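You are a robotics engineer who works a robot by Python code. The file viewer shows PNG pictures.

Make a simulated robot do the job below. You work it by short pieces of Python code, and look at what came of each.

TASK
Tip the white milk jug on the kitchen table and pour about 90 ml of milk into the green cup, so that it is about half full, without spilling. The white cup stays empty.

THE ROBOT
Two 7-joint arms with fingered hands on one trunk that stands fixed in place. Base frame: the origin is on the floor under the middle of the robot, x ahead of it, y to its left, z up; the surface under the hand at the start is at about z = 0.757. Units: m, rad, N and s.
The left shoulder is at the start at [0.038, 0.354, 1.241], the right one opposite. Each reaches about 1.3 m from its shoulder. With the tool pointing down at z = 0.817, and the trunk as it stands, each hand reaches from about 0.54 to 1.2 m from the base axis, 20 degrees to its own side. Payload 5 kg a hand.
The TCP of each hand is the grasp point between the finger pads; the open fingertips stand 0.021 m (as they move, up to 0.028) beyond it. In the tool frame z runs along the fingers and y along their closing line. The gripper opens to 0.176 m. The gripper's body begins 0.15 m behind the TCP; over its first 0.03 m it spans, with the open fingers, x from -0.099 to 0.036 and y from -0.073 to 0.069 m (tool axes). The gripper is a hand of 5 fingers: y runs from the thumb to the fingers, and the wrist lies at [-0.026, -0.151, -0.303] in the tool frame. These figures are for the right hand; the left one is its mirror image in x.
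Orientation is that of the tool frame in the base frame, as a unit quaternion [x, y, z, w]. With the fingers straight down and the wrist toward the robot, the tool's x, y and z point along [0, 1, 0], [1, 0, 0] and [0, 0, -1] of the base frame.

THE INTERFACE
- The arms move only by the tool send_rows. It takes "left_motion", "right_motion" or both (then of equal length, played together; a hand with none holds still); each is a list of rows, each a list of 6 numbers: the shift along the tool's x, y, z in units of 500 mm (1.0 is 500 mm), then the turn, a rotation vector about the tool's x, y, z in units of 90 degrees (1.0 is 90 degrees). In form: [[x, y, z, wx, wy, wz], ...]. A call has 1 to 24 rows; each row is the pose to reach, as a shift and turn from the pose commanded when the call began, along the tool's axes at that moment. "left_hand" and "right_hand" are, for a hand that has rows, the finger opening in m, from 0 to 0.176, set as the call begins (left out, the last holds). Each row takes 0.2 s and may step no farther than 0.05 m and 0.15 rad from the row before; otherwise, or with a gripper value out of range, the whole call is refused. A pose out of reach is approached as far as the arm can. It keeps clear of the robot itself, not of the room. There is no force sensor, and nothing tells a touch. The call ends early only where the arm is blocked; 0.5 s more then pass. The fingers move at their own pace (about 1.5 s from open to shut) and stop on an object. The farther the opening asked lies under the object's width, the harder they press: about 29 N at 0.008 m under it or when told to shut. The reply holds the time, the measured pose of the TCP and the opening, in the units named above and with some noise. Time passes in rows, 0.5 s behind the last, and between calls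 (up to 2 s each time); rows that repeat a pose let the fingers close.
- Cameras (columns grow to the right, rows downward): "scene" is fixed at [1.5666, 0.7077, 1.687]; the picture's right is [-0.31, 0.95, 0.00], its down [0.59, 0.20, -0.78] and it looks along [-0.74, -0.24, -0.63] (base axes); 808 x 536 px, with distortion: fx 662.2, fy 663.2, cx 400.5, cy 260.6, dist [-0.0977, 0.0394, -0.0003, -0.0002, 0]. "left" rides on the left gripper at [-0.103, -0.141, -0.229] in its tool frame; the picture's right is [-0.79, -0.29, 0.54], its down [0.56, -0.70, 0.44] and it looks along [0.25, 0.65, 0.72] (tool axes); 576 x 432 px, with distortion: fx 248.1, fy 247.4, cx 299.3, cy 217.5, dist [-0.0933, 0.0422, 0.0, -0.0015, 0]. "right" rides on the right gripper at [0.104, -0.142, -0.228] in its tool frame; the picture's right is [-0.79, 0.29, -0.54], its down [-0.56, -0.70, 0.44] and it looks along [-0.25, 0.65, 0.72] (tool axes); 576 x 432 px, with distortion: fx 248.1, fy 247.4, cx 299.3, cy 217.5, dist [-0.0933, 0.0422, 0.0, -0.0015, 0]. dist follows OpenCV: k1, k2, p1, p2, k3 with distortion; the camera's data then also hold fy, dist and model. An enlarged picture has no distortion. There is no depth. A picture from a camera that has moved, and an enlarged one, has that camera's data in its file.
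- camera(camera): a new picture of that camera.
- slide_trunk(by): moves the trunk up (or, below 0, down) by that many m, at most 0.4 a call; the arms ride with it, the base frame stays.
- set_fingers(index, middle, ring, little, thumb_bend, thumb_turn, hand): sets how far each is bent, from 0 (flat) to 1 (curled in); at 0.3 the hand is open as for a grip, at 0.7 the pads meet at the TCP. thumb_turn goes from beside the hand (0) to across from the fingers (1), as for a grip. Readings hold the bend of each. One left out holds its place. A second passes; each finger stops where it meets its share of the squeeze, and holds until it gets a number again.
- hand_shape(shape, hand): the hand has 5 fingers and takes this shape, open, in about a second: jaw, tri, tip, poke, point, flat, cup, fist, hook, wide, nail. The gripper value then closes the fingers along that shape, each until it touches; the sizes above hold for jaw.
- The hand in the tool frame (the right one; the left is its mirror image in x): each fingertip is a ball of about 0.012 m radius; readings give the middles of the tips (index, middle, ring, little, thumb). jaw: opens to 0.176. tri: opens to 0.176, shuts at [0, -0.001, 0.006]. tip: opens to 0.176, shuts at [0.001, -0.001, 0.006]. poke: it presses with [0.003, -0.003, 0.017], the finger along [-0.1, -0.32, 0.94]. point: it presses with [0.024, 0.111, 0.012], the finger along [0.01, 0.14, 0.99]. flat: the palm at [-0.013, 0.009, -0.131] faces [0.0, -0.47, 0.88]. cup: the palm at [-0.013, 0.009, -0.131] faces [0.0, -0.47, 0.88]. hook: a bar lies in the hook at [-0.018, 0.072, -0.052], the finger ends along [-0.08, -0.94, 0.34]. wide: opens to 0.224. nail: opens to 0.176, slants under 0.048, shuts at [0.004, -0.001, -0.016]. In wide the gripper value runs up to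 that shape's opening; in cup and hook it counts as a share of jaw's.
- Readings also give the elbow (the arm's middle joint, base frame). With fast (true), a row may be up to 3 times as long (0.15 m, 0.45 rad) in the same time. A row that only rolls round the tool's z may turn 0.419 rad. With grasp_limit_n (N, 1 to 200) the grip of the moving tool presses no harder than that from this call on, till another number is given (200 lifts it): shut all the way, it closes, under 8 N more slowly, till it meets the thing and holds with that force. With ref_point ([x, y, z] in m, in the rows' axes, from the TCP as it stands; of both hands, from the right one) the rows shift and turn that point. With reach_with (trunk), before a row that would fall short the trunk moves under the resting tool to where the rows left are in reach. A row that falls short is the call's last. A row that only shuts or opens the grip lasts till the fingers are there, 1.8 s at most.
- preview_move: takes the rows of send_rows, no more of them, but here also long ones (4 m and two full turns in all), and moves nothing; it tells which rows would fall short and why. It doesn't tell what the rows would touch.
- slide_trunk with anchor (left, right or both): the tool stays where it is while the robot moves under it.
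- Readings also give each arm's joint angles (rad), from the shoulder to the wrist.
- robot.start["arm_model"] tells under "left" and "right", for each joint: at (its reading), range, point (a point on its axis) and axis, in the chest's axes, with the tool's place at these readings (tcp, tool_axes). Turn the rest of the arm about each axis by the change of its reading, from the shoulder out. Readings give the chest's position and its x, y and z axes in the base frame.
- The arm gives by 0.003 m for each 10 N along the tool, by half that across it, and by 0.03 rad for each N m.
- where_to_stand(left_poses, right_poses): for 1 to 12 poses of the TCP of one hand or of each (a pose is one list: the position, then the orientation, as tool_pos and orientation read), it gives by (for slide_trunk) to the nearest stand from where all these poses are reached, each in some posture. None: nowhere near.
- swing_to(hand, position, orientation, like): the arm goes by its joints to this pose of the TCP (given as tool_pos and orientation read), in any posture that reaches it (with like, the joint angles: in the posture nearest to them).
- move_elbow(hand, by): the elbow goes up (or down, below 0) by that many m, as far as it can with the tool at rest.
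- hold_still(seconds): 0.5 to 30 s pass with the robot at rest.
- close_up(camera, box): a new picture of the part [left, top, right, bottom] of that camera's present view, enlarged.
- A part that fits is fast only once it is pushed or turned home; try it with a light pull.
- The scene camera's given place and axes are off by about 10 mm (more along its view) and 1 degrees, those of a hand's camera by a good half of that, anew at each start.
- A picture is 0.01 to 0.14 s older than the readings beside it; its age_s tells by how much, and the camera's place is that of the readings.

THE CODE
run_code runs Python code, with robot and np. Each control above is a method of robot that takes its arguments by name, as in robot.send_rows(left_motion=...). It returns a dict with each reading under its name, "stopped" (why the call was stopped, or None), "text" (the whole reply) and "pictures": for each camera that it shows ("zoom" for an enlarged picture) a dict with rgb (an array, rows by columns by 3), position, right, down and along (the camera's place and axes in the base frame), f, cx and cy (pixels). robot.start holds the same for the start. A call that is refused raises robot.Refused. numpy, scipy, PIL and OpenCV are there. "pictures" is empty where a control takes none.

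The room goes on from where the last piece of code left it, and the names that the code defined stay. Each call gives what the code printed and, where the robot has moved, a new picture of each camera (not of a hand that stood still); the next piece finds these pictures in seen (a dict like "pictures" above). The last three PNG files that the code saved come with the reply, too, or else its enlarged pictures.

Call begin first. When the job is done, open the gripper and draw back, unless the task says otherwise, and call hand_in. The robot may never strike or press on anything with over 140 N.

Request:
begin()

```text
The code runs in /workdir/runs/start0.
time_s: 0.0
left_tool_pos: [0.4398, 0.686, 1.0654]
left_orientation: [0.706, 0.708, 0.0, -0.001]
left_opening: 0.1755
left_shape: jaw
left_bend: [0.3, 0.3, 0.3, 0.3, 0.3, 0.97]
left_fingertips: [[-0.0113, 0.1002, 0.0061], [0.0188, 0.1004, 0.007], [0.0481, 0.1007, 0.0], [0.0748, 0.0978, -0.0318], [0.0012, -0.1011, 0.0037]]
left_joint angles: [-0.141, 1.012, 1.037, 2.332, 1.368, -1.871, 0.269]
left_elbow: [0.008, 0.7952, 1.0045]
right_tool_pos: [0.6581, 0.071, 1.0979]
right_orientation: [0.707, 0.707, 0.0, 0.0]
right_opening: 0.1757
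right_shape: jaw
right_bend: [0.3, 0.3, 0.3, 0.3, 0.3, 0.97]
right_fingertips: [[0.0109, 0.0999, 0.0061], [-0.0184, 0.1002, 0.0073], [-0.0484, 0.101, 0.0001], [-0.0758, 0.0972, -0.0324], [0.0005, -0.1008, 0.0043]]
right_joint angles: [1.548, 0.099, -1.129, 1.887, 0.88, -2.037, 1.442]
right_elbow: [0.5377, -0.3681, 1.2139]
trunk travel left (down, up): [-0.4, 0.401]
chest position: [0.0361, -0.0004, 1.2413]
chest axes: [[0.9964, 0.0, -0.0843], [0.0, 1.0, -0.0002], [0.0843, 0.0002, 0.9964]]
at 0 s; pictures: scene, right, left
```

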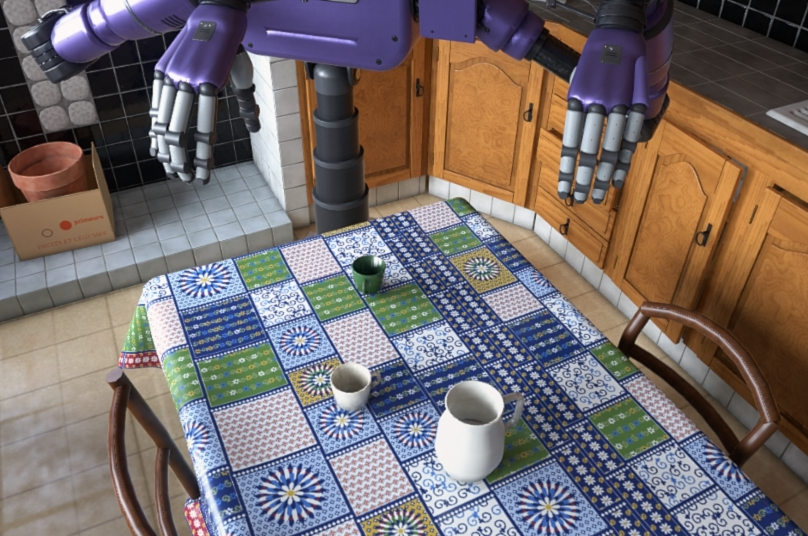

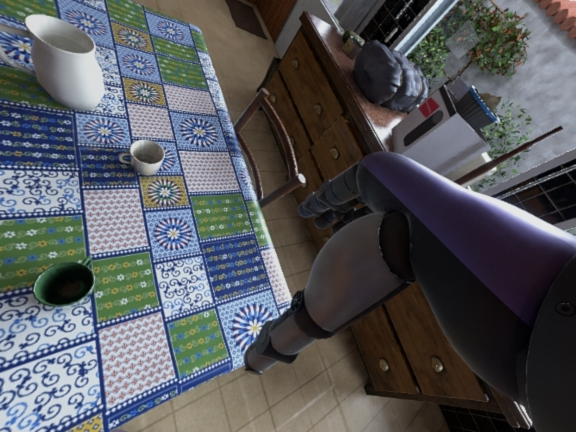

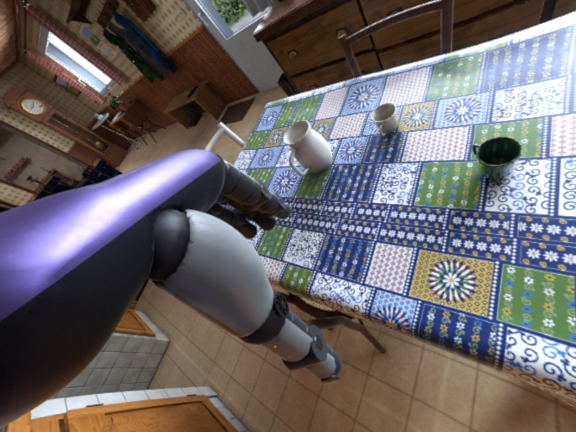

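```python
import json
print(robot.start.keys())
print(robot.start["arm_model"])
for k,p in robot.start["pictures"].items():
    print(k,{a:b for a,b in p.items() if a!='rgb'})
z1=robot.close_up(camera="scene",box=[410,360,550,500])
z2=robot.close_up(camera="scene",box=[310,340,400,430])
z3=robot.close_up(camera="scene",box=[325,230,415,320])
for z in (z1,z2,z3):
    p=z['pictures']['zoom']; print({a:b for a,b in p.items() if a!='rgb'},p['rgb'].shape)
```

```text
dict_keys(['stopped', 'text', 'time_s', 'left_tool_pos', 'left_orientation', 'left_opening', 'left_shape', 'left_bend', 'left_fingertips', 'left_joint angles', 'left_elbow', 'right_tool_pos', 'right_orientation', 'right_opening', 'right_shape', 'right_bend', 'right_fingertips', 'right_joint angles', 'right_elbow', 'trunk travel left (down, up)', 'chest position', 'chest axes', 'pictures', 'arm_model'])
{'left': {'at': [-0.1412, 1.01247, 1.03707, 2.33159, 1.36747, -1.87134, 0.2693], 'range': [[-1.15192, 2.96706], [-0.40143, 2.56563], [-2.56563, 2.56563], [0.03491, 2.51327], [-2.86234, 2.86234], [-2.00713, 2.00713], [-3.00197, 3.00197]], 'point': [[0.0024, 0.2682, -0.0005], [0.0024, 0.3539, -0.0005], [-0.0077, 0.481, -0.0792], [-0.0092, 0.7941, -0.2385], [0.0748, 0.7907, -0.1119], [0.2248, 0.7109, 0.1514], [0.2619, 0.711, 0.1109]], 'axis': [[0.0, -1.0, -0.0002], [0.992, 0.0, -0.1266], [0.0671, -0.8482, 0.5254], [0.7993, -0.2695, -0.5371], [-0.4787, 0.2546, -0.8402], [-0.1943, -0.964, -0.1814], [-0.676, -0.0024, 0.7369]], 'slides': [False, False, False, False, False, False, False], 'tcp': [0.404, 0.6854, -0.1354], 'tool_axes': [[-0.0018, 1.0, 0.0016], [0.9953, 0.0016, 0.0965], [0.0965, 0.0018, -0.9953]]}, 'right': {'at': [1.54758, 0.09913, -1.12853, 1.88635, 0.8793, -2.0375, 1.44147], 'range': [[-1.15192, 2.96706],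 [-0.40143, 2.56563], [-2.56563, 2.56563], [0.03491, 2.51327], [-2.86234, 2.86234], [-2.00713, 2.00713], [-3.00197, 3.00197]], 'point': [[0.0024, -0.2686, -0.0006], [0.0024, -0.3543, -0.0006], [0.1514, -0.3691, -0.002], [0.5025, -0.3707, 0.0106], [0.5059, -0.2333, 0.0754], [0.4369, 0.0442, 0.2036], [0.4742, 0.0442, 0.1631]], 'axis': [[0.0, -1.0, -0.0002], [-0.0091, 0.0002, -1.0], [0.9951, -0.0989, -0.0091], [-0.0341, -0.426, 0.9041], [-0.2201, 0.8856, 0.409], [0.7292, -0.1291, 0.6721], [0.6777, 0.0, -0.7353]], 'slides': [False, False, False, False, False, False, False], 'tcp': [0.6168, 0.0705, -0.0827], 'tool_axes': [[0.0001, 1.0, 0.0001], [0.9951, -0.0001, 0.0987], [0.0987, 0.0, -0.9951]]}}
scene {'position': array([1.5666, 0.7077, 1.687 ]), 'right': array([-0.3124,  0.95  ,  0.    ]), 'down': array([ 0.5949,  0.1956, -0.7797]), 'along': array([-0.7406, -0.2435, -0.6262]), 'f': 662.2, 'cx': 400.5, 'cy': 260.6, 'fy': 663.2, 'dist': array([-0.0977,  0.0394, -0.0003, -0.0002,  0.    ]), 'model': 'radial', 'age_s': 0.044}
right {'position': array([0.5164, 0.175 , 1.3256]), 'right': array([ 0.2872, -0.7899,  0.5418]), 'down': array([-0.7017, -0.5585, -0.4423]), 'along': array([ 0.6519, -0.2532, -0.7147]), 'f': 248.1, 'cx': 299.3, 'cy': 217.5, 'fy': 247.4, 'dist': array([-0.0933,  0.0422,  0.    , -0.0015,  0.    ]), 'model': 'radial', 'age_s': 0.033}
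left {'position': array([0.3019, 0.5805, 1.2957]), 'right': array([-0.288 , -0.7909, -0.5399]), 'down': array([-0.7039,  0.5571, -0.4407]), 'along': array([ 0.6493,  0.253 , -0.7171]), 'f': 248.1, 'cx': 299.3, 'cy': 217.5, 'fy': 247.4, 'dist': array([-0.0933,  0.0422,  0.    , -0.0015,  0.    ]), 'model': 'radial', 'age_s': 0.051}
{'position': array([1.5666, 0.7077, 1.687 ]), 'right': array([-0.3124,  0.95  ,  0.    ]), 'down': array([ 0.5949,  0.1956, -0.7797]), 'along': array([-0.7406, -0.2435, -0.6262]), 'f': 2481.4, 'cx': 100.8, 'cy': -373.0, 'age_s': 0.044} (539, 808, 3)
{'position': array([1.5666, 0.7077, 1.687 ]), 'right': array([-0.3124,  0.95  ,  0.    ]), 'down': array([ 0.5949,  0.1956, -0.7797]), 'along': array([-0.7406, -0.2435, -0.6262]), 'f': 3913.0, 'cx': 675.0, 'cy': -469.1, 'age_s': 0.044} (539, 808, 3)
{'position': array([1.5666, 0.7077, 1.687 ]), 'right': array([-0.3124,  0.95  ,  0.    ]), 'down': array([ 0.5949,  0.1956, -0.7797]), 'along': array([-0.7406, -0.2435, -0.6262]), 'f': 3965.5, 'cx': 586.9, 'cy': 182.9, 'age_s': 0.044} (539, 808, 3)
at 0 s; pictures: 002_zoom.png, 003_zoom.png, 004_zoom.png
```

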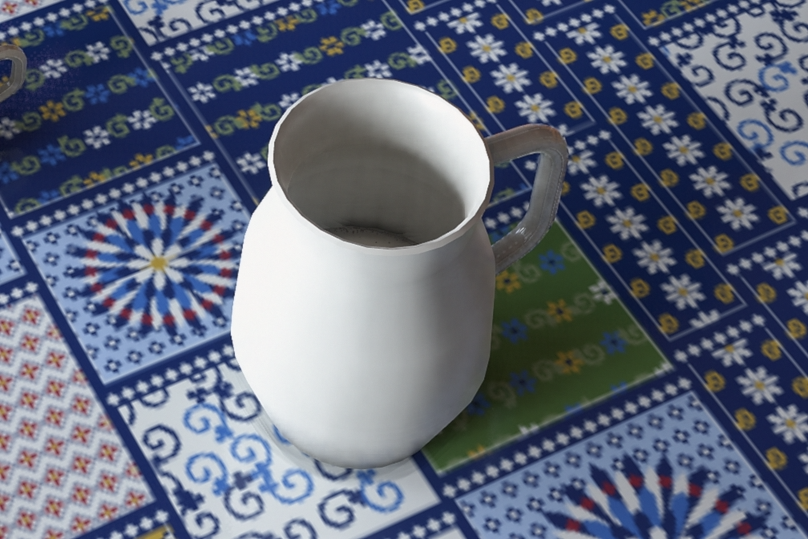

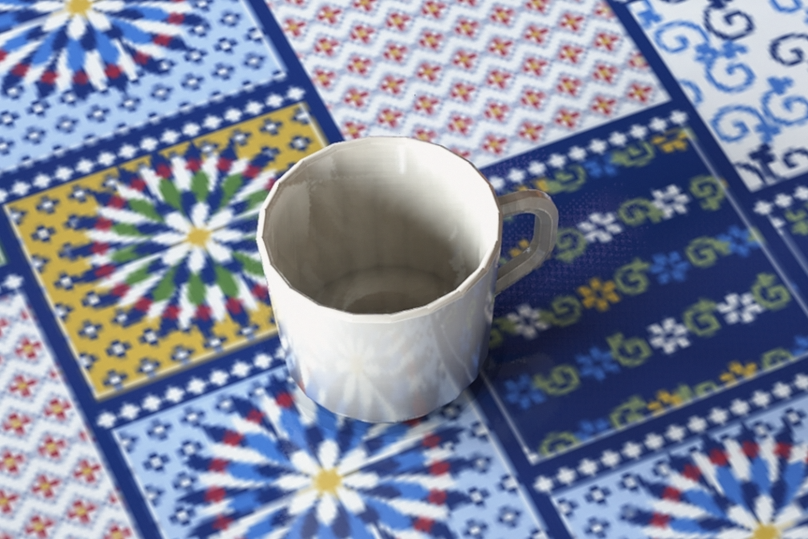

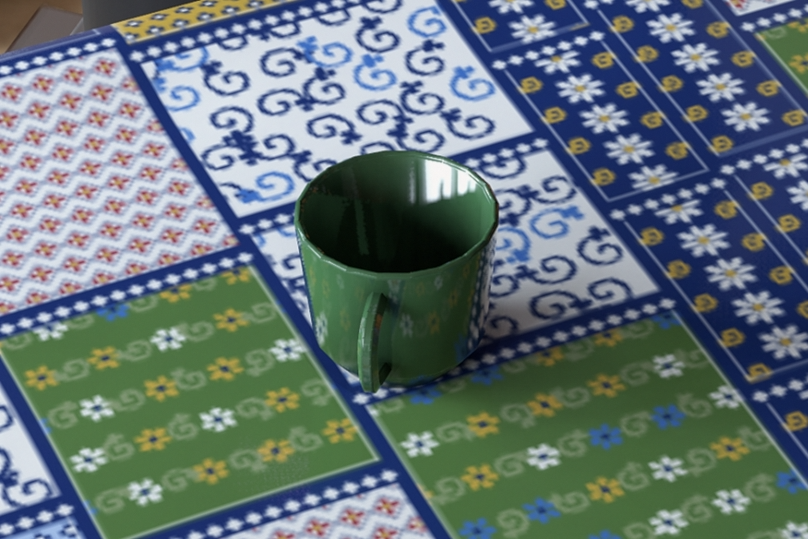

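```python
import cv2
from PIL import Image
from scipy.spatial.transform import Rotation as Rot
from scipy.optimize import least_squares
np.set_printoptions(precision=4,suppress=True,linewidth=160)
def ray(p,u,v):
    fy=p.get('fy',p['f'])
    if 'dist' in p and p['dist'] is not None:
        K=np.array([[p['f'],0,p['cx']],[0,fy,p['cy']],[0,0,1.]])
        x,y=cv2.undistortPointsIter(np.array([[[u,v]]],float),K,np.array(p['dist'],float),None,None,(3,100,1e-9))[0,0]
    else:
        x,y=(u-p['cx'])/p['f'],(v-p['cy'])/fy
    d=x*np.array(p['right'])+y*np.array(p['down'])+np.array(p['along'])
    return np.array(p['position']),d/np.linalg.norm(d)
def onz(p,u,v,z):
    o,d=ray(p,u,v); return o+d*(z-o[2])/d[2]
def proj(p,X):
    X=np.atleast_2d(X)-np.array(p['position'])
    x=X@np.array(p['right']);y=X@np.array(p['down']);z=X@np.array(p['along'])
    x=x/z;y=y/z
    if 'dist' in p and p['dist'] is not None:
        k1,k2,p1,p2,k3=p['dist'];r2=x*x+y*y;k=1+k1*r2+k2*r2*r2+k3*r2**3
        x,y=x*k+2*p1*x*y+p2*(r2+2*x*x), y*k+p1*(r2+2*y*y)+2*p2*x*y
    return np.c_[x*p['f']+p['cx'],y*p.get('fy',p['f'])+p['cy']]
def tri(*rs):
    A=np.zeros((3,3));b=np.zeros(3)
    for o,d in rs:
        M=np.eye(3)-np.outer(d,d);A+=M;b+=M@o
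    X=np.linalg.solve(A,b)
    return X,[np.linalg.norm(np.cross(X-o,d)) for o,d in rs]
S0=robot.start['pictures']
Zj,Zw,Zg=[z['pictures']['zoom'] for z in (z1,z2,z3)]
Rj=robot.close_up(camera="right",box=[0,0,180,120])['pictures']['zoom']
Rg=robot.close_up(camera="right",box=[5,240,140,330])['pictures']['zoom']
Lj=robot.close_up(camera="left",box=[255,110,360,180])['pictures']['zoom']
```

```text
at 0 s; pictures: 005_zoom.png, 006_zoom.png, 007_zoom.png
```

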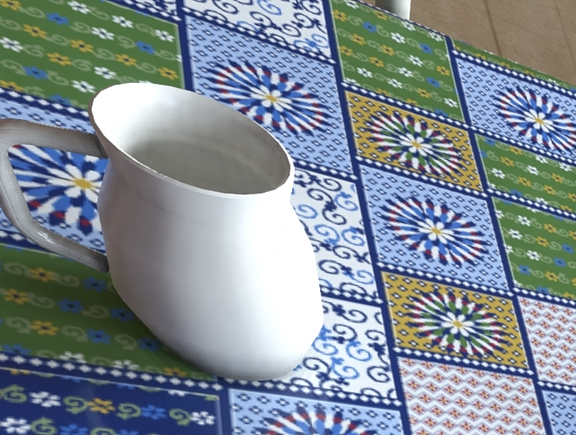

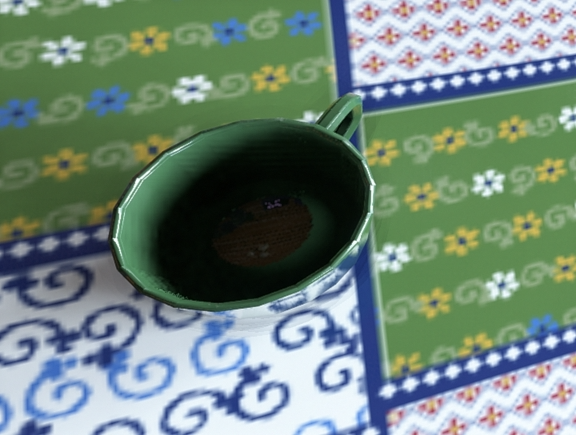

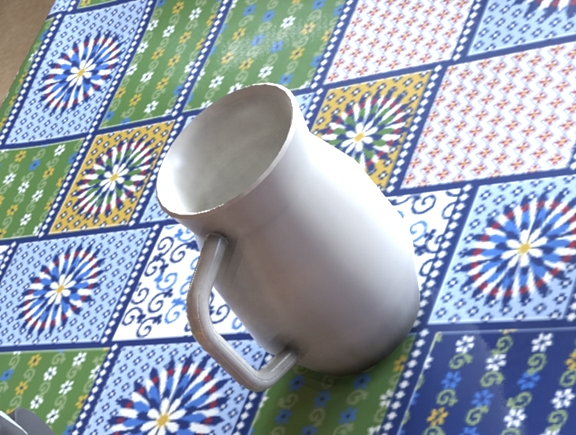

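```python
print('jug rim',tri(ray(Zj,380,164),ray(Rj,191,138),ray(Lj,226,150)))
print(tri(ray(Zj,380,164),ray(Rj,191,138)),tri(ray(Rj,191,138),ray(Lj,226,150)),tri(ray(Zj,380,164),ray(Lj,226,150)))
print('green rim',tri(ray(Zg,396,211),ray(Rg,242,213),ray(S0['left'],499,151)))
print('white rim',tri(ray(Zw,380,229),ray(S0['right'],148,152),ray(S0['left'],384,111)))
# cloth mark: blue rosette left of jug
print('rosette',tri(ray(Zj,158,262),ray(Lj,524,248),ray(S0['right'],104,131)))
for p,u,v in [(Zj,158,262),(Lj,524,248),(S0['right'],104,131)]: print(onz(p,u,v,0.757))
# ortho maps
def ortho(p,x0=0.3,x1=1.4,y0=-0.3,y1=0.9,res=0.0015,z=0.757):
    xs=np.arange(x1,x0,-res);ys=np.arange(y1,y0,-res)
    X,Y=np.meshgrid(xs,ys,indexing='ij')
    P=np.c_[X.ravel(),Y.ravel(),np.full(X.size,z)]
    uv=proj(p,P).astype(np.float32)
    dz=(P-p['position'])@p['along']
    rr=np.linalg.norm(P-p['position'],axis=1)
    uv[dz/rr<0.5]=-10
    return cv2.remap(np.ascontiguousarray(p['rgb']),uv[:,0].reshape(X.shape),uv[:,1].reshape(X.shape),cv2.INTER_CUBIC)
for k in S0: Image.fromarray(ortho(S0[k])).save(f'o_{k}.png')
```

```text
jug rim (array([0.9322, 0.6206, 0.9056]), [np.float64(0.0056485808461277445), np.float64(0.0027938755714346755), np.float64(0.007739506815394223)])
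(array([0.9314, 0.6155, 0.907 ]), [np.float64(0.00040905632013160616), np.float64(0.00040905632013171154)]) (array([0.9437, 0.6289, 0.8962]), [np.float64(0.001337050347015873), np.float64(0.0013370503470160526)]) (array([0.9308, 0.6217, 0.9064]), [np.float64(0.006583440521310209), np.float64(0.006583440521310285)])
green rim (array([0.5776, 0.3144, 0.818 ]), [np.float64(0.0029060771420953754), np.float64(0.0018059048377126131), np.float64(0.0036682675862080337)])
white rim (array([0.8766, 0.3934, 0.8193]), [np.float64(0.0034606420666371232), np.float64(0.0030533261684211055), np.float64(0.005639544262720839)])
rosette (array([0.898 , 0.5206, 0.7566]), [np.float64(0.006226016640951218), np.float64(0.008583954842523795), np.float64(0.0031365336399970436)])
[0.8958 0.5145 0.757 ]
[0.8953 0.5292 0.757 ]
[0.8992 0.5176 0.757 ]
at 0 s; pictures: o_scene.png, o_right.png, o_left.png
```

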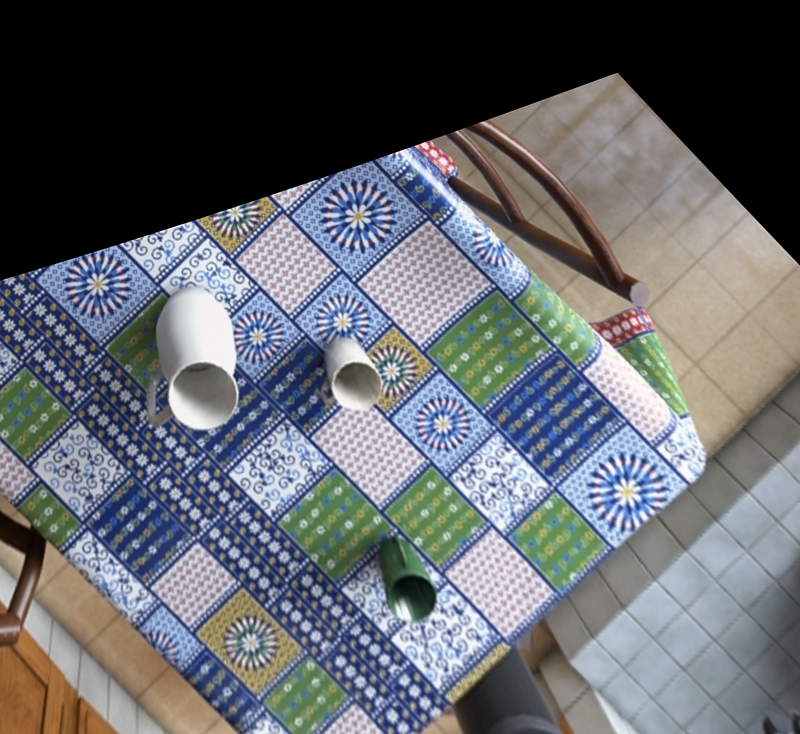

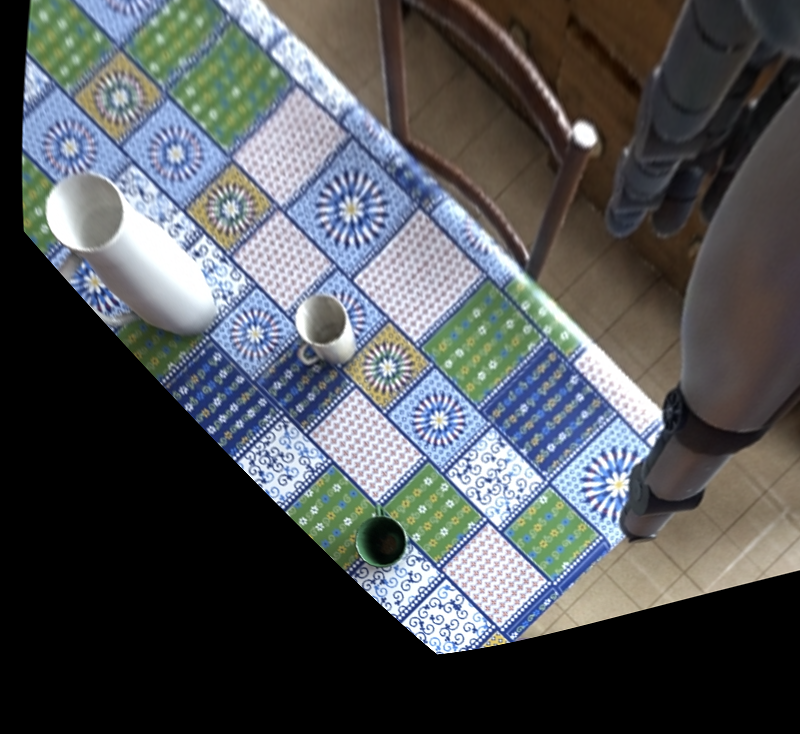

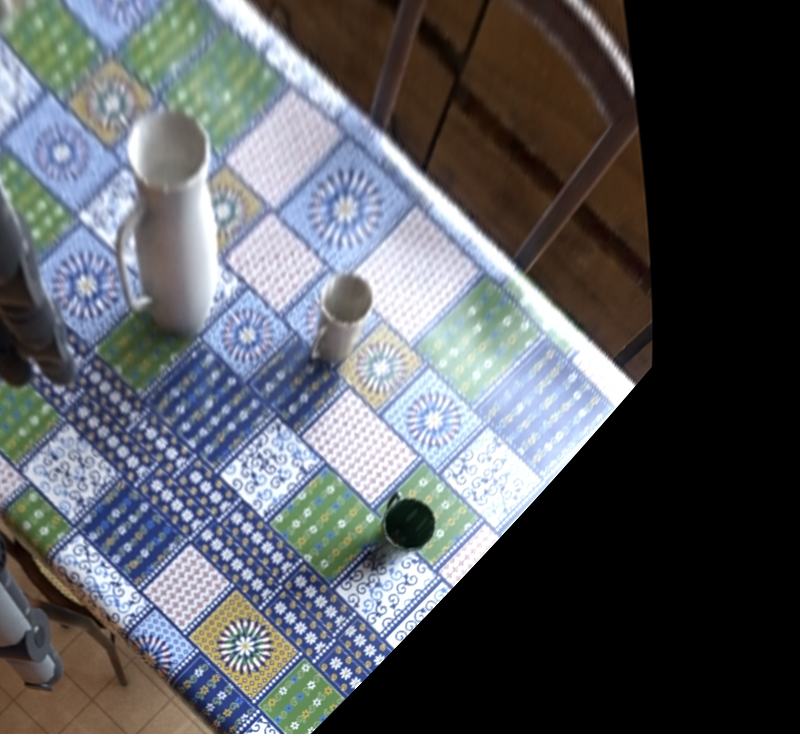

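```python
last=robot.start
def pose_of(r,h): return np.array(r[h+'_tool_pos']),Rot.from_quat(r[h+'_orientation']).as_matrix()
cmd={h:pose_of(last,h) for h in('left','right')}
def rows_from(h,poses):
    p0,R0=cmd[h]
    return [list(map(float,np.r_[R0.T@(p-p0)/0.5, Rot.from_matrix(R0.T@R).as_rotvec()/(np.pi/2)])) for p,R in poses]
def interp(a,b,ds=0.03,da=0.1,smooth=True,n=None):
    (p0,R0),(p1,R1)=a,b
    rv=Rot.from_matrix(R0.T@R1).as_rotvec()
    if n is None:
        n=max(np.linalg.norm(p1-p0)/ds,np.linalg.norm(rv)/da)
        n=int(np.ceil(n*(1.5 if smooth else 1)))
    n=max(n,1)
    out=[]
    for i in range(1,n+1):
        s=i/n
        if smooth: s=s*s*(3-2*s)
        out.append((p0+s*(p1-p0),R0@Rot.from_rotvec(s*rv).as_matrix()))
    return out
def play(h,poses,**kw):
    global last
    for i in range(0,len(poses),24):
        ch=poses[i:i+24]
        r=robot.send_rows(**{h+'_motion':rows_from(h,ch)},**kw); last=r
        if r['stopped']:
            print('STOPPED',r['stopped']); print(r['text']); cmd[h]=pose_of(r,h); return r
        cmd[h]=ch[-1]
    return r
def err(h,r=None):
    r=r or last
    p,R=pose_of(r,h);return p-cmd[h][0],np.degrees(Rot.from_matrix(R@cmd[h][1].T).as_rotvec())
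def goto(h,p,R=None,ds=0.03,da=0.1,**kw):
    R=cmd[h][1] if R is None else R
    r=play(h,interp(cmd[h],(np.array(p,float),R),ds,da),**kw)
    print(h,'at',r[h+'_tool_pos'],'err',*err(h),'elbow',r[h+'_elbow'],'q',r[h+'_joint angles'],'t',r['time_s'])
    return r
def prev(h,poses):
    r=robot.preview_move(**{h+'_motion':rows_from(h,poses)}); print(r['text']); return r
# handle
print('handle top root',tri(ray(Zj,490,150),ray(Rj,103,145),ray(Lj,218,240)))
print('handle corner',tri(ray(Zj,553,138),ray(Rj,0,132),ray(Lj,197,318)))
print('handle low root',tri(ray(Rj,108,264),ray(Lj,290,358)))
rimj=[(268,160),(274,127),(296,100),(330,83),(370,78),(410,83),(445,100),(474,125),(490,155),(492,185),(484,212),(456,238),(420,251),(380,253),(340,243),(305,221),(279,192)]
P=np.array([onz(Zj,u,v,0.906) for u,v in rimj]);c=P.mean(0)
def fitc(P):
    f=lambda q:np.hypot(P[:,0]-q[0],P[:,1]-q[1])-q[2]
    s=least_squares(f,[P[:,0].mean(),P[:,1].mean(),0.04]);return s.x,s.fun
print(fitc(P))
print(onz(Zj,566,150,0.885))
print(robot.start['text'])
```

```text
handle top root (array([0.9011, 0.6528, 0.8872]), [np.float64(0.005141142367493466), np.float64(0.008545195088854561), np.float64(0.005454486457925336)])
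handle corner (array([0.8746, 0.681 , 0.8761]), [np.float64(0.00509578619604198), np.float64(0.006034641136822225), np.float64(0.00867558854713688)])
handle low root (array([0.9119, 0.6727, 0.7822]), [np.float64(0.0002650490619000924), np.float64(0.000265049061899922)])
(array([0.9301, 0.6151, 0.044 ]), array([ 0.0005,  0.0009,  0.0008,  0.0003, -0.0005, -0.0003, -0.0009, -0.0005, -0.0001,  0.0002,  0.0011,  0.0008,  0.0002, -0.0002, -0.0007, -0.0013, -0.0004]))
[0.883  0.6832 0.885 ]
time_s: 0.0
left_tool_pos: [0.4398, 0.686, 1.0654]
left_orientation: [0.706, 0.708, 0.0, -0.001]
left_opening: 0.1755
left_shape: jaw
left_bend: [0.3, 0.3, 0.3, 0.3, 0.3, 0.97]
left_fingertips: [[-0.0113, 0.1002, 0.0061], [0.0188, 0.1004, 0.007], [0.0481, 0.1007, 0.0], [0.0748, 0.0978, -0.0318], [0.0012, -0.1011, 0.0037]]
left_joint angles: [-0.141, 1.012, 1.037, 2.332, 1.368, -1.871, 0.269]
left_elbow: [0.008, 0.7952, 1.0045]
right_tool_pos: [0.6581, 0.071, 1.0979]
right_orientation: [0.707, 0.707, 0.0, 0.0]
right_opening: 0.1757
right_shape: jaw
right_bend: [0.3, 0.3, 0.3, 0.3, 0.3, 0.97]
right_fingertips: [[0.0109, 0.0999, 0.0061], [-0.0184, 0.1002, 0.0073], [-0.0484, 0.101, 0.0001], [-0.0758, 0.0972, -0.0324], [0.0005, -0.1008, 0.0043]]
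right_joint angles: [1.548, 0.099, -1.129, 1.887, 0.88, -2.037, 1.442]
right_elbow: [0.5377, -0.3681, 1.2139]
trunk travel left (down, up): [-0.4, 0.401]
chest position: [0.0361, -0.0004, 1.2413]
chest axes: [[0.9964, 0.0, -0.0843], [0.0, 1.0, -0.0002], [0.0843, 0.0002, 0.9964]]
at 0 s; pictures: none, as the robot has not moved
```

```python
Rdown=np.array([[0,1,0],[1,0,0],[0,0,-1.]]).T
prev('left',[(np.array([0.7,0.70,1.065]),Rdown),(np.array([1.0,0.72,1.03]),Rdown)])
r=goto('left',[0.72,0.70,1.065],Rdown,ds=0.04)
V1=robot.camera(camera='left')['pictures']['left']
r=goto('left',[1.0,0.72,1.03],Rdown,ds=0.04)
V2=robot.camera(camera='left')['pictures']['left']
def zoom_at(cam,X,half,pic=None):
    pic=pic or robot.camera(camera=cam)['pictures'][cam]
    u,v=proj(pic,X)[0]
    H,W=pic['rgb'].shape[:2]
    hw=half*W/H
    u=np.clip(u,hw,W-hw);v=np.clip(v,half,H-half)
    return robot.close_up(camera=cam,box=[int(u-hw),int(v-half),int(u+hw),int(v+half)])['pictures']['zoom']
J2=zoom_at('left',[0.925,0.625,0.87],70,V2)
```

```text
every row is in reach
left fingertips at the last pose, as now bent (base frame): [[1.1, 0.708, 1.025], [1.1, 0.738, 1.024], [1.101, 0.767, 1.031], [1.098, 0.794, 1.063], [0.899, 0.719, 1.027]]
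left at [0.7215, 0.6982, 1.0655] err [ 0.0015 -0.0018  0.0005] [ 0.081  -0.081   0.1621] elbow [0.1098, 0.8391, 1.3312] q [-0.267, 1.761, 0.48, 1.824, 1.536, -1.035, 0.396] t 3.4
left at [1.001, 0.7217, 1.0299] err [ 0.001   0.0017 -0.0001] [-0.      0.1621 -0.    ] elbow [0.3742, 0.6968, 1.3822] q [-1.025, 2.334, 0.799, 0.923, 2.112, -0.798, -0.054] t 6.7
at 7 s; pictures: scene, left, 013_zoom.png
```

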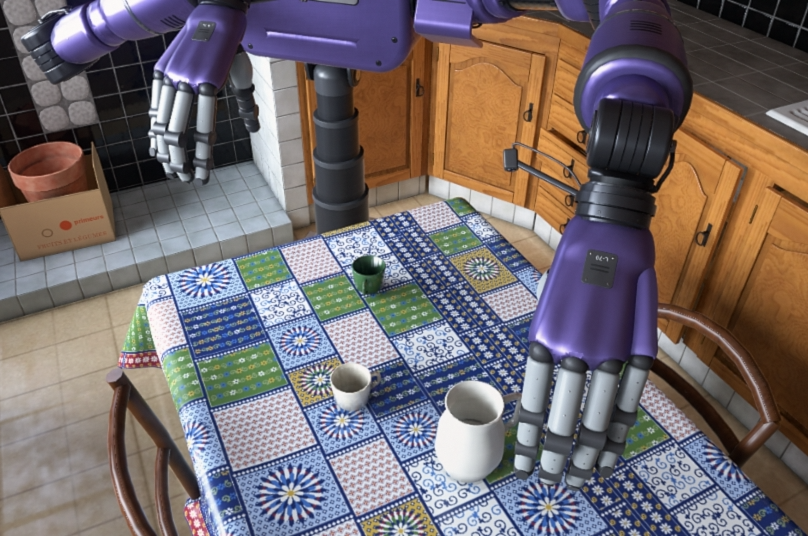

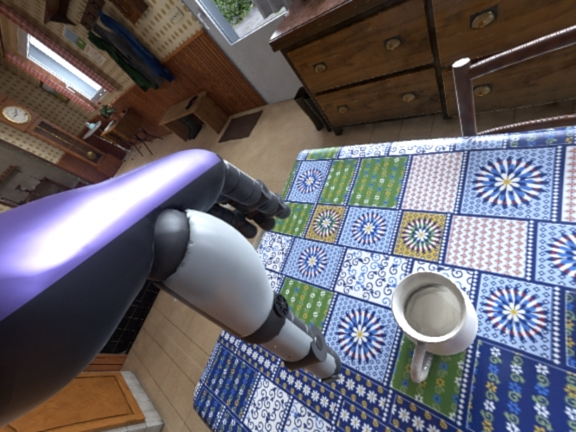

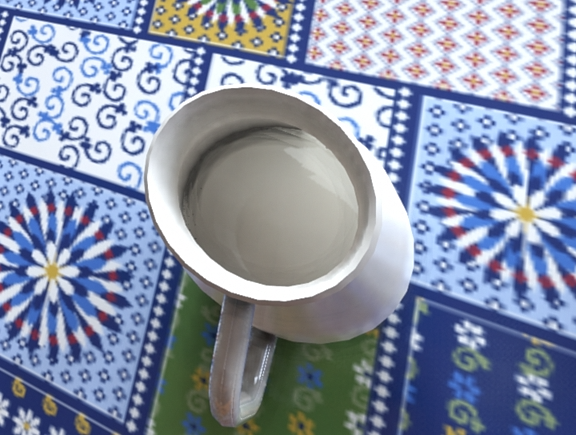

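```python
AM=robot.start['arm_model']
def fk(h,q,chest=None):
    m=AM[h];chest=chest or last
    C=np.array(chest['chest axes']).T;c=np.array(chest['chest position'])
    R=np.eye(3);t=np.zeros(3);pts=[]
    for i in range(7):
        a=np.array(m['axis'][i]);a=a/np.linalg.norm(a);p=np.array(m['point'][i])
        pts.append(c+C@(R@p+t))
        Ri=Rot.from_rotvec(a*(q[i]-m['at'][i])).as_matrix()
        t=R@(p-Ri@p)+t;R=R@Ri
    return c+C@(R@np.array(m['tcp'])+t),C@R@np.array(m['tool_axes']).T,np.array(pts)
p,R,pts=fk('left',last['left_joint angles']);print(p,R,pts,last['left_tool_pos'],last['chest position'],last['chest axes'])
Image.fromarray(V1['rgb']).resize((1152,864),Image.LANCZOS).save('v1.png')
Image.fromarray(S0['left']['rgb']).resize((1152,864),Image.LANCZOS).save('v0.png')
```

```text
[0.9864 0.722  1.0439] [[-0.0024  0.9999  0.0112]
 [ 1.      0.0024  0.0004]
 [ 0.0004  0.0112 -0.9999]] [[0.0386 0.2685 1.2373]
 [0.0386 0.3542 1.2373]
 [0.1308 0.4625 1.2846]
 [0.3743 0.6967 1.3807]
 [0.5214 0.735  1.3813]
 [0.8323 0.7479 1.3449]
 [0.8659 0.7479 1.3014]] [1.001, 0.7217, 1.0299] [0.0363, 0.0003, 1.238] [[0.9963, 0.0, -0.0861], [0.0, 1.0, -0.0001], [0.0861, 0.0001, 0.9963]]
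at 7 s; pictures: v1.png, v0.png
```

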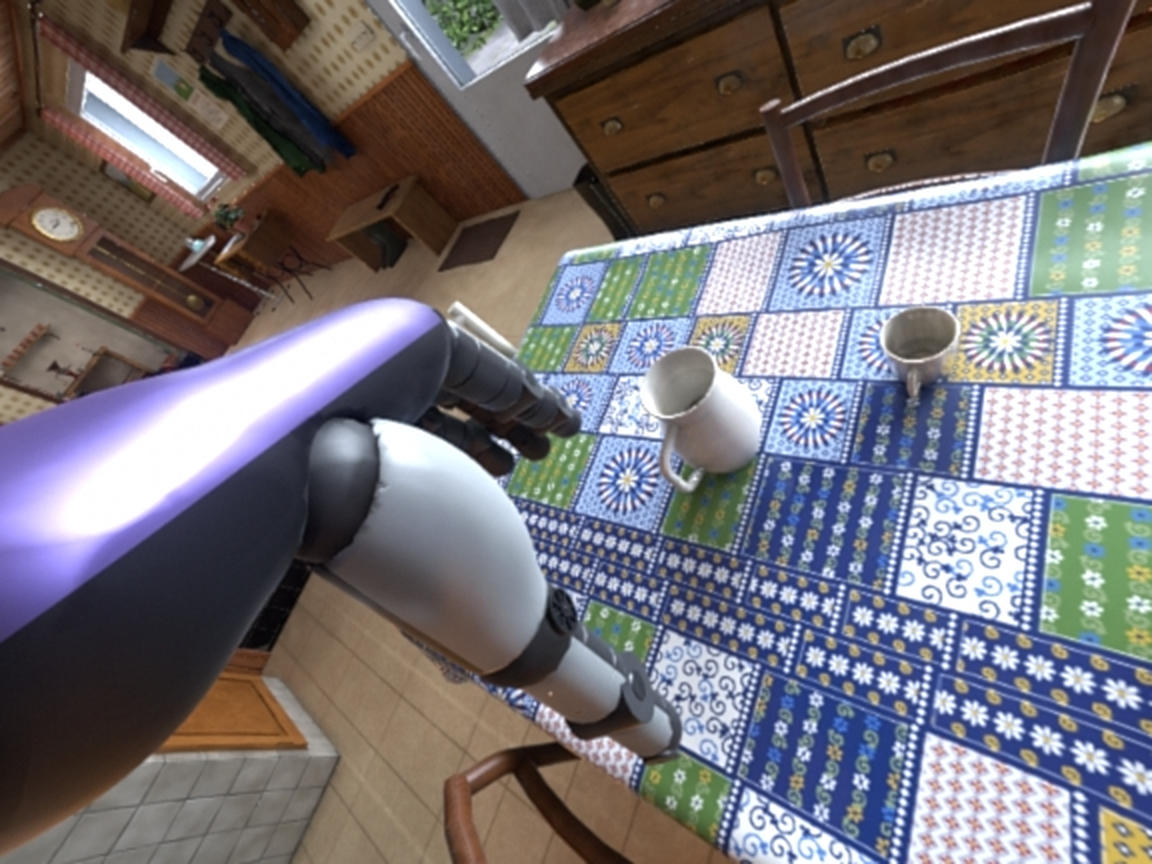

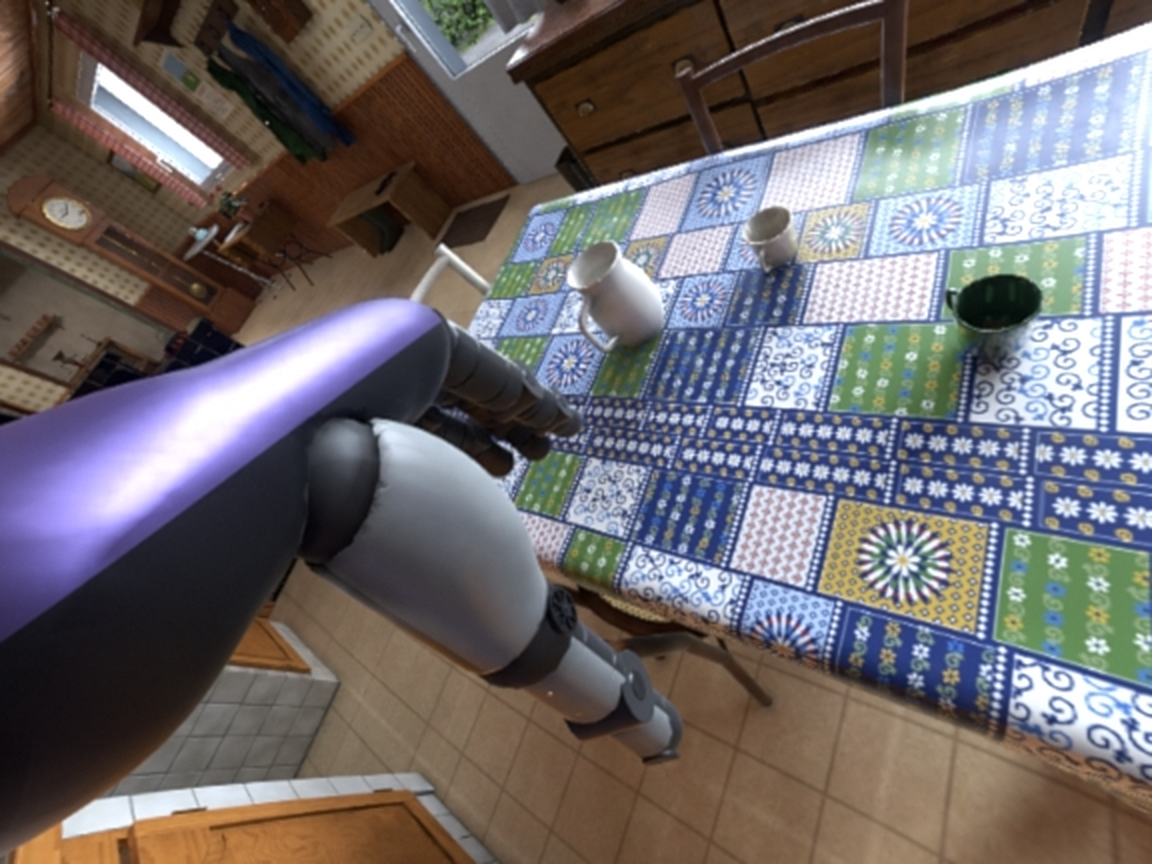

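```python
print('chair corner',tri(ray(S0['scene'],646,307),ray(V1,457/2,785/2)))
def Rz(a): return Rot.from_euler('z',a,degrees=True).as_matrix()
def side(yaw,pitch,roll=0):
    # left hand, index on top
    z=np.array([1,0,0.]);x=np.array([0,0,-1.]);y=np.cross(z,x)
    R=np.c_[x,y,z]
    return Rz(yaw)@Rot.from_euler('y',pitch,degrees=True).as_matrix()@Rot.from_euler('x',roll,degrees=True).as_matrix()@R
print(side(0,0))
def ik(h,p,R,q0,w=0.02):
    lo,hi=np.array(AM[h]['range']).T
    def f(q):
        pp,RR,_=fk(h,q);pp=pp+np.array([0.014,0,-0.01])
        return np.r_[(pp-p)*10,Rot.from_matrix(RR@R.T).as_rotvec()*3,w*(q-q0)]
    s=least_squares(f,np.clip(q0,lo+0.03,hi-0.03),bounds=(lo+0.02,hi-0.02))
    return s.x,np.linalg.norm(s.fun[:6])
JC=np.array([0.931,0.618,0.757]);GC=np.array([0.578,0.313,0.818])
Rg_=side(-40,20);pg=JC+[0,0,0.088]
prev('left',[(np.array([0.85,0.70,1.05]),Rdown),(np.array([0.82,0.70,1.05]),side(-40,55,0)),(np.array([0.82,0.70,1.03]),Rg_),(pg-0.13*Rg_[:,2],Rg_),(pg,Rg_)])
rng=np.random.default_rng(0)
lo,hi=np.array(AM['left']['range']).T
for i in range(14):
    q,e=ik('left',pg,Rg_,rng.uniform(lo,hi))
    if e<0.01: print(q,e,fk('left',q)[2][3])
```

```text
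chair corner (array([0.6697, 0.8718, 0.9737]), [np.float64(0.03827289775269615), np.float64(0.03827289775269651)])
[[ 0.  0.  1.]
 [ 0.  1.  0.]
 [-1.  0.  0.]]
every row is in reach
left fingertips at the last pose, as now bent (base frame): [[1.003, 0.688, 0.854], [0.996, 0.694, 0.826], [0.984, 0.705, 0.801], [0.952, 0.728, 0.787], [0.869, 0.538, 0.845]]
[ 1.8526  1.1074 -2.5456  1.6127  2.3693  0.6105  0.8574] 0.0004729000777204274 [0.2813 0.7915 1.2579]
[ 0.7349 -0.1695  1.0409  1.613  -2.6366  1.1991 -2.982 ] 0.00041909152382077307 [0.3594 0.3013 0.8566]
[ 1.8525  0.114   2.5456  1.6129 -0.3882 -1.2856 -1.1711] 0.0003207303776813297 [0.5278 0.4314 1.3103]
[ 0.4136  1.0926 -0.5585  1.6127  0.0442 -0.2922  2.4768] 0.0010210924592923606 [0.1507 0.7884 1.015 ]
[ 0.3215  1.0005 -0.372   1.6127 -2.8423  0.3121 -1.0345] 0.00036755720475211757 [0.1411 0.7672 0.9737]
[ 0.2534  0.5548  0.1537  1.6128 -2.3745  0.5891 -2.0208] 0.000371282394545693 [0.1504 0.622  0.8294]
[ 0.2621  0.5124  0.1939  1.6127 -2.3674  0.6214 -2.0794] 0.0003900946428350287 [0.1556 0.6051 0.8202]
[ 0.3142  0.9898 -0.3538  1.6125 -2.8159  0.3157 -1.0738] 0.0010009682233305802 [0.1404 0.7645 0.9692]
[ 1.0627  1.255  -1.4675  1.6128 -0.572  -0.3841 -2.8623] 0.0003522012236216928 [0.1995 0.8174 1.1364]
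[ 1.0021 -0.2668  1.3908  1.6126  0.3255 -1.3205 -0.1293] 0.0007814258248922628 [0.4363 0.2575 0.949 ]
[ 0.2657  0.8909 -0.2077  1.6126  0.5154 -0.3613  1.7625] 0.0003500570654100753 [0.1355 0.7377 0.9304]
[ 0.4622  1.1241 -0.6412  1.6127 -0.0528 -0.2927  2.6165] 0.000859759178047693 [0.1555 0.7949 1.0307]
[ 0.3218  1.001  -0.3726  1.6128 -2.8423  0.312  -1.0338] 0.001066223483367847 [0.1412 0.7673 0.9739]
[1.8035 0.0476 2.464  1.6131 2.8092 1.317  2.0569] 0.0006174263587405898 [0.5344 0.4009 1.2886]
at 7 s; pictures: scene
```

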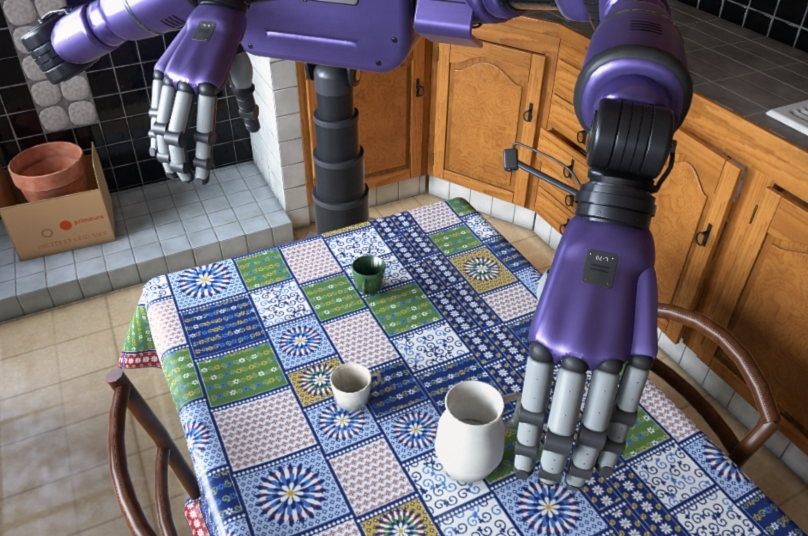

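```python
X,e=tri(ray(S0['scene'],772,418),ray(V1,457/2,785/2));print('chair far corner',X,e)
for u,v in [(646,307),(700,322),(745,360)]: print(onz(S0['scene'],u,v,X[2]))
print('table left edge',[onz(S0['scene'],u,v,0.757) for u,v in [(465,199),(620,348),(800,525),(145,283)]])
def gray(a): return cv2.cvtColor(a,cv2.COLOR_RGB2GRAY).astype(np.float32)
def match(pa,pb,step=0.05,half=22,srch=16,res=0.0015):
    x1,y1=1.4,0.9
    A=gray(ortho(pa));B=gray(ortho(pb))
    A=cv2.GaussianBlur(A,(0,0),1.0);B=cv2.GaussianBlur(B,(0,0),1.0)
    out=[];st=int(step/res);m=half+srch
    for i in range(m,A.shape[0]-m,st):
        for j in range(m,A.shape[1]-m,st):
            X=np.array([x1-i*res,y1-j*res,0.757])
            # on table only
            a=(X[0]+X[1])/2**.5;b=(X[1]-X[0])/2**.5
            if not(0.45<a<1.5 and -0.55<b<0.13): continue
            T=A[i-half:i+half+1,j-half:j+half+1];W=B[i-m:i+m+1,j-m:j+m+1]
            if T.min()<1 or W.min()<1 or T.std()<12: continue
            c=cv2.matchTemplate(W,T,cv2.TM_CCOEFF_NORMED);_,mx,_,(cj,ci)=cv2.minMaxLoc(c)
            if mx<0.8 or min(ci,cj)==0 or max(ci,cj)==2*srch: continue
            di=0.5*(c[ci-1,cj]-c[ci+1,cj])/(c[ci-1,cj]-2*mx+c[ci+1,cj]);dj=0.5*(c[ci,cj-1]-c[ci,cj+1])/(c[ci,cj-1]-2*mx+c[ci,cj+1])
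            Y=X-np.array([(ci+di-srch)*res,(cj+dj-srch)*res,0])
            out.append((X,Y))
    return np.array(out)
for n,p in [('l0',S0['left']),('r0',S0['right']),('V1',V1),('V2',V2)]:
    m=match(S0['scene'],p);print(n,len(m),np.median(m[:,1]-m[:,0],axis=0),(m[:,1]-m[:,0]).std(0))
```

```text
chair far corner [0.7074 1.1048 0.7872] [np.float64(0.005855594880215451), np.float64(0.005855594880215286)]
[0.4895 0.876  0.7872]
[0.5014 0.9821 0.7872]
[0.5829 1.0628 0.7872]
table left edge [array([0.1784, 0.4238, 0.757 ]), array([0.591 , 0.8369, 0.757 ]), array([0.8924, 1.1353, 0.757 ]), array([ 0.7149, -0.159 ,  0.757 ])]
l0 96 [-0.001   0.0131  0.    ] [0.0041 0.0029 0.    ]
r0 72 [0.0063 0.0065 0.    ] [0.0028 0.0034 0.    ]
V1 62 [-0.0012  0.0146  0.    ] [0.0043 0.003  0.    ]
V2 9 [0.0046 0.0166 0.    ] [0.0037 0.0006 0.    ]
at 7 s; pictures: none, as the robot has not moved
```

```python
r=goto('left',[0.85,0.70,1.07],Rdown,ds=0.04)
V3=robot.camera(camera='left')['pictures']['left']
r=goto('left',[0.80,0.73,1.05],side(-50,50),ds=0.04,da=0.12)
V4=robot.camera(camera='left')['pictures']['left']
r=goto('left',[0.80,0.73,1.0],side(-40,20),ds=0.04,da=0.12)
V5=robot.camera(camera='left')['pictures']['left']
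J5=zoom_at('left',[0.925,0.625,0.83],60,V5)
```

```text
left at [0.8473, 0.7002, 1.0701] err [-0.0027  0.0002  0.0001] [-0.      0.1621 -0.    ] elbow [0.2226, 0.7797, 1.4219] q [-0.595, 2.07, 0.579, 1.496, 1.801, -0.819, 0.274] t 9.0
left at [0.8006, 0.731, 1.0497] err [ 0.0006  0.001  -0.0003] [ 0.1365  0.1429 -0.3585] elbow [0.0711, 0.8536, 1.2344] q [-0.304, 1.555, 0.463, 1.778, 1.351, -0.754, 1.225] t 12.1
left at [0.8012, 0.7288, 1.002] err [ 0.0012 -0.0012  0.002 ] [0.1852 0.2184 0.0827] elbow [0.002, 0.8227, 1.071] q [-0.33, 1.194, 0.4, 1.854, 0.937, -0.351, 1.656] t 14.7
at 15 s; pictures: scene, left, 023_zoom.png
```

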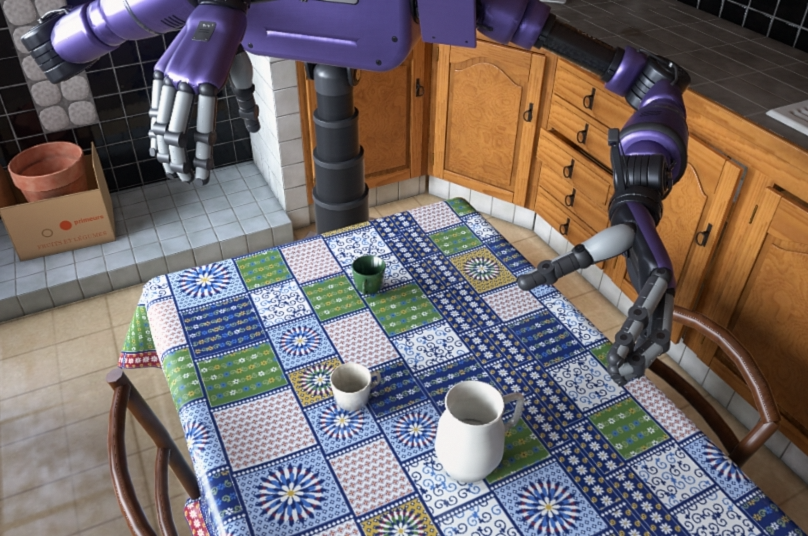

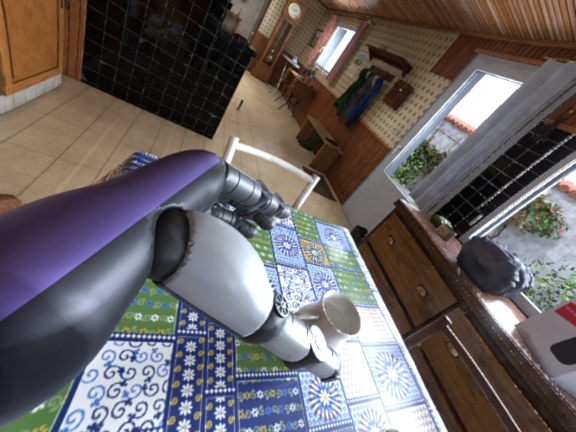

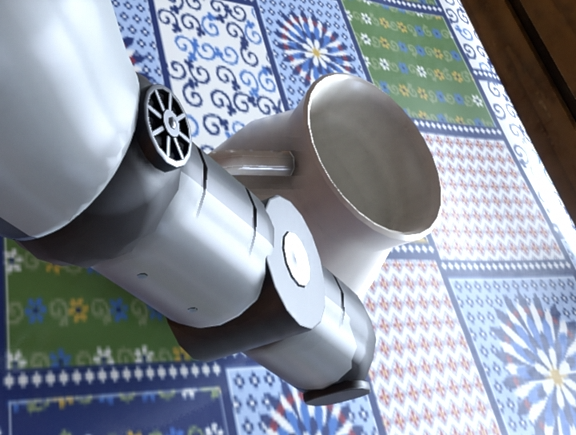

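```python
Rr=Rz(35)@Rdown
prev('right',[(np.array([0.68,0.06,1.0]),Rz(15)@Rdown),(np.array([0.68,0.08,0.89]),Rr)])
r=goto('right',[0.68,0.06,1.0],Rz(15)@Rdown,ds=0.03)
W1=robot.camera(camera='right')['pictures']['right']
r=goto('right',[0.68,0.08,0.89],Rr,ds=0.03)
W2=robot.camera(camera='right')['pictures']['right']
G2=zoom_at('right',GC+[0,0,-0.015],42,W2)
J6=zoom_at('right',JC+[0,0,0.075],42,W2)
```

```text
every row is in reach
right fingertips at the last pose, as now bent (base frame): [[0.755, 0.146, 0.885], [0.773, 0.121, 0.884], [0.79, 0.098, 0.891], [0.803, 0.074, 0.923], [0.597, 0.021, 0.886]]
right at [0.6805, 0.0587, 1.0006] err [ 0.0005 -0.0013  0.0006] [ 0.0909 -0.0698 -0.0463] elbow [0.5272, -0.4568, 1.2114] q [1.566, 0.281, -1.351, 1.948, 0.925, -1.637, 1.306] t 16.3
right at [0.6804, 0.0795, 0.8913] err [ 0.0004 -0.0005  0.0013] [ 0.      0.     -0.1807] elbow [0.5104, -0.4856, 1.1494] q [1.442, 0.339, -1.433, 1.92, 0.873, -1.321, 0.981] t 18.6
at 19 s; pictures: scene, right, 030_zoom.png, 031_zoom.png
```

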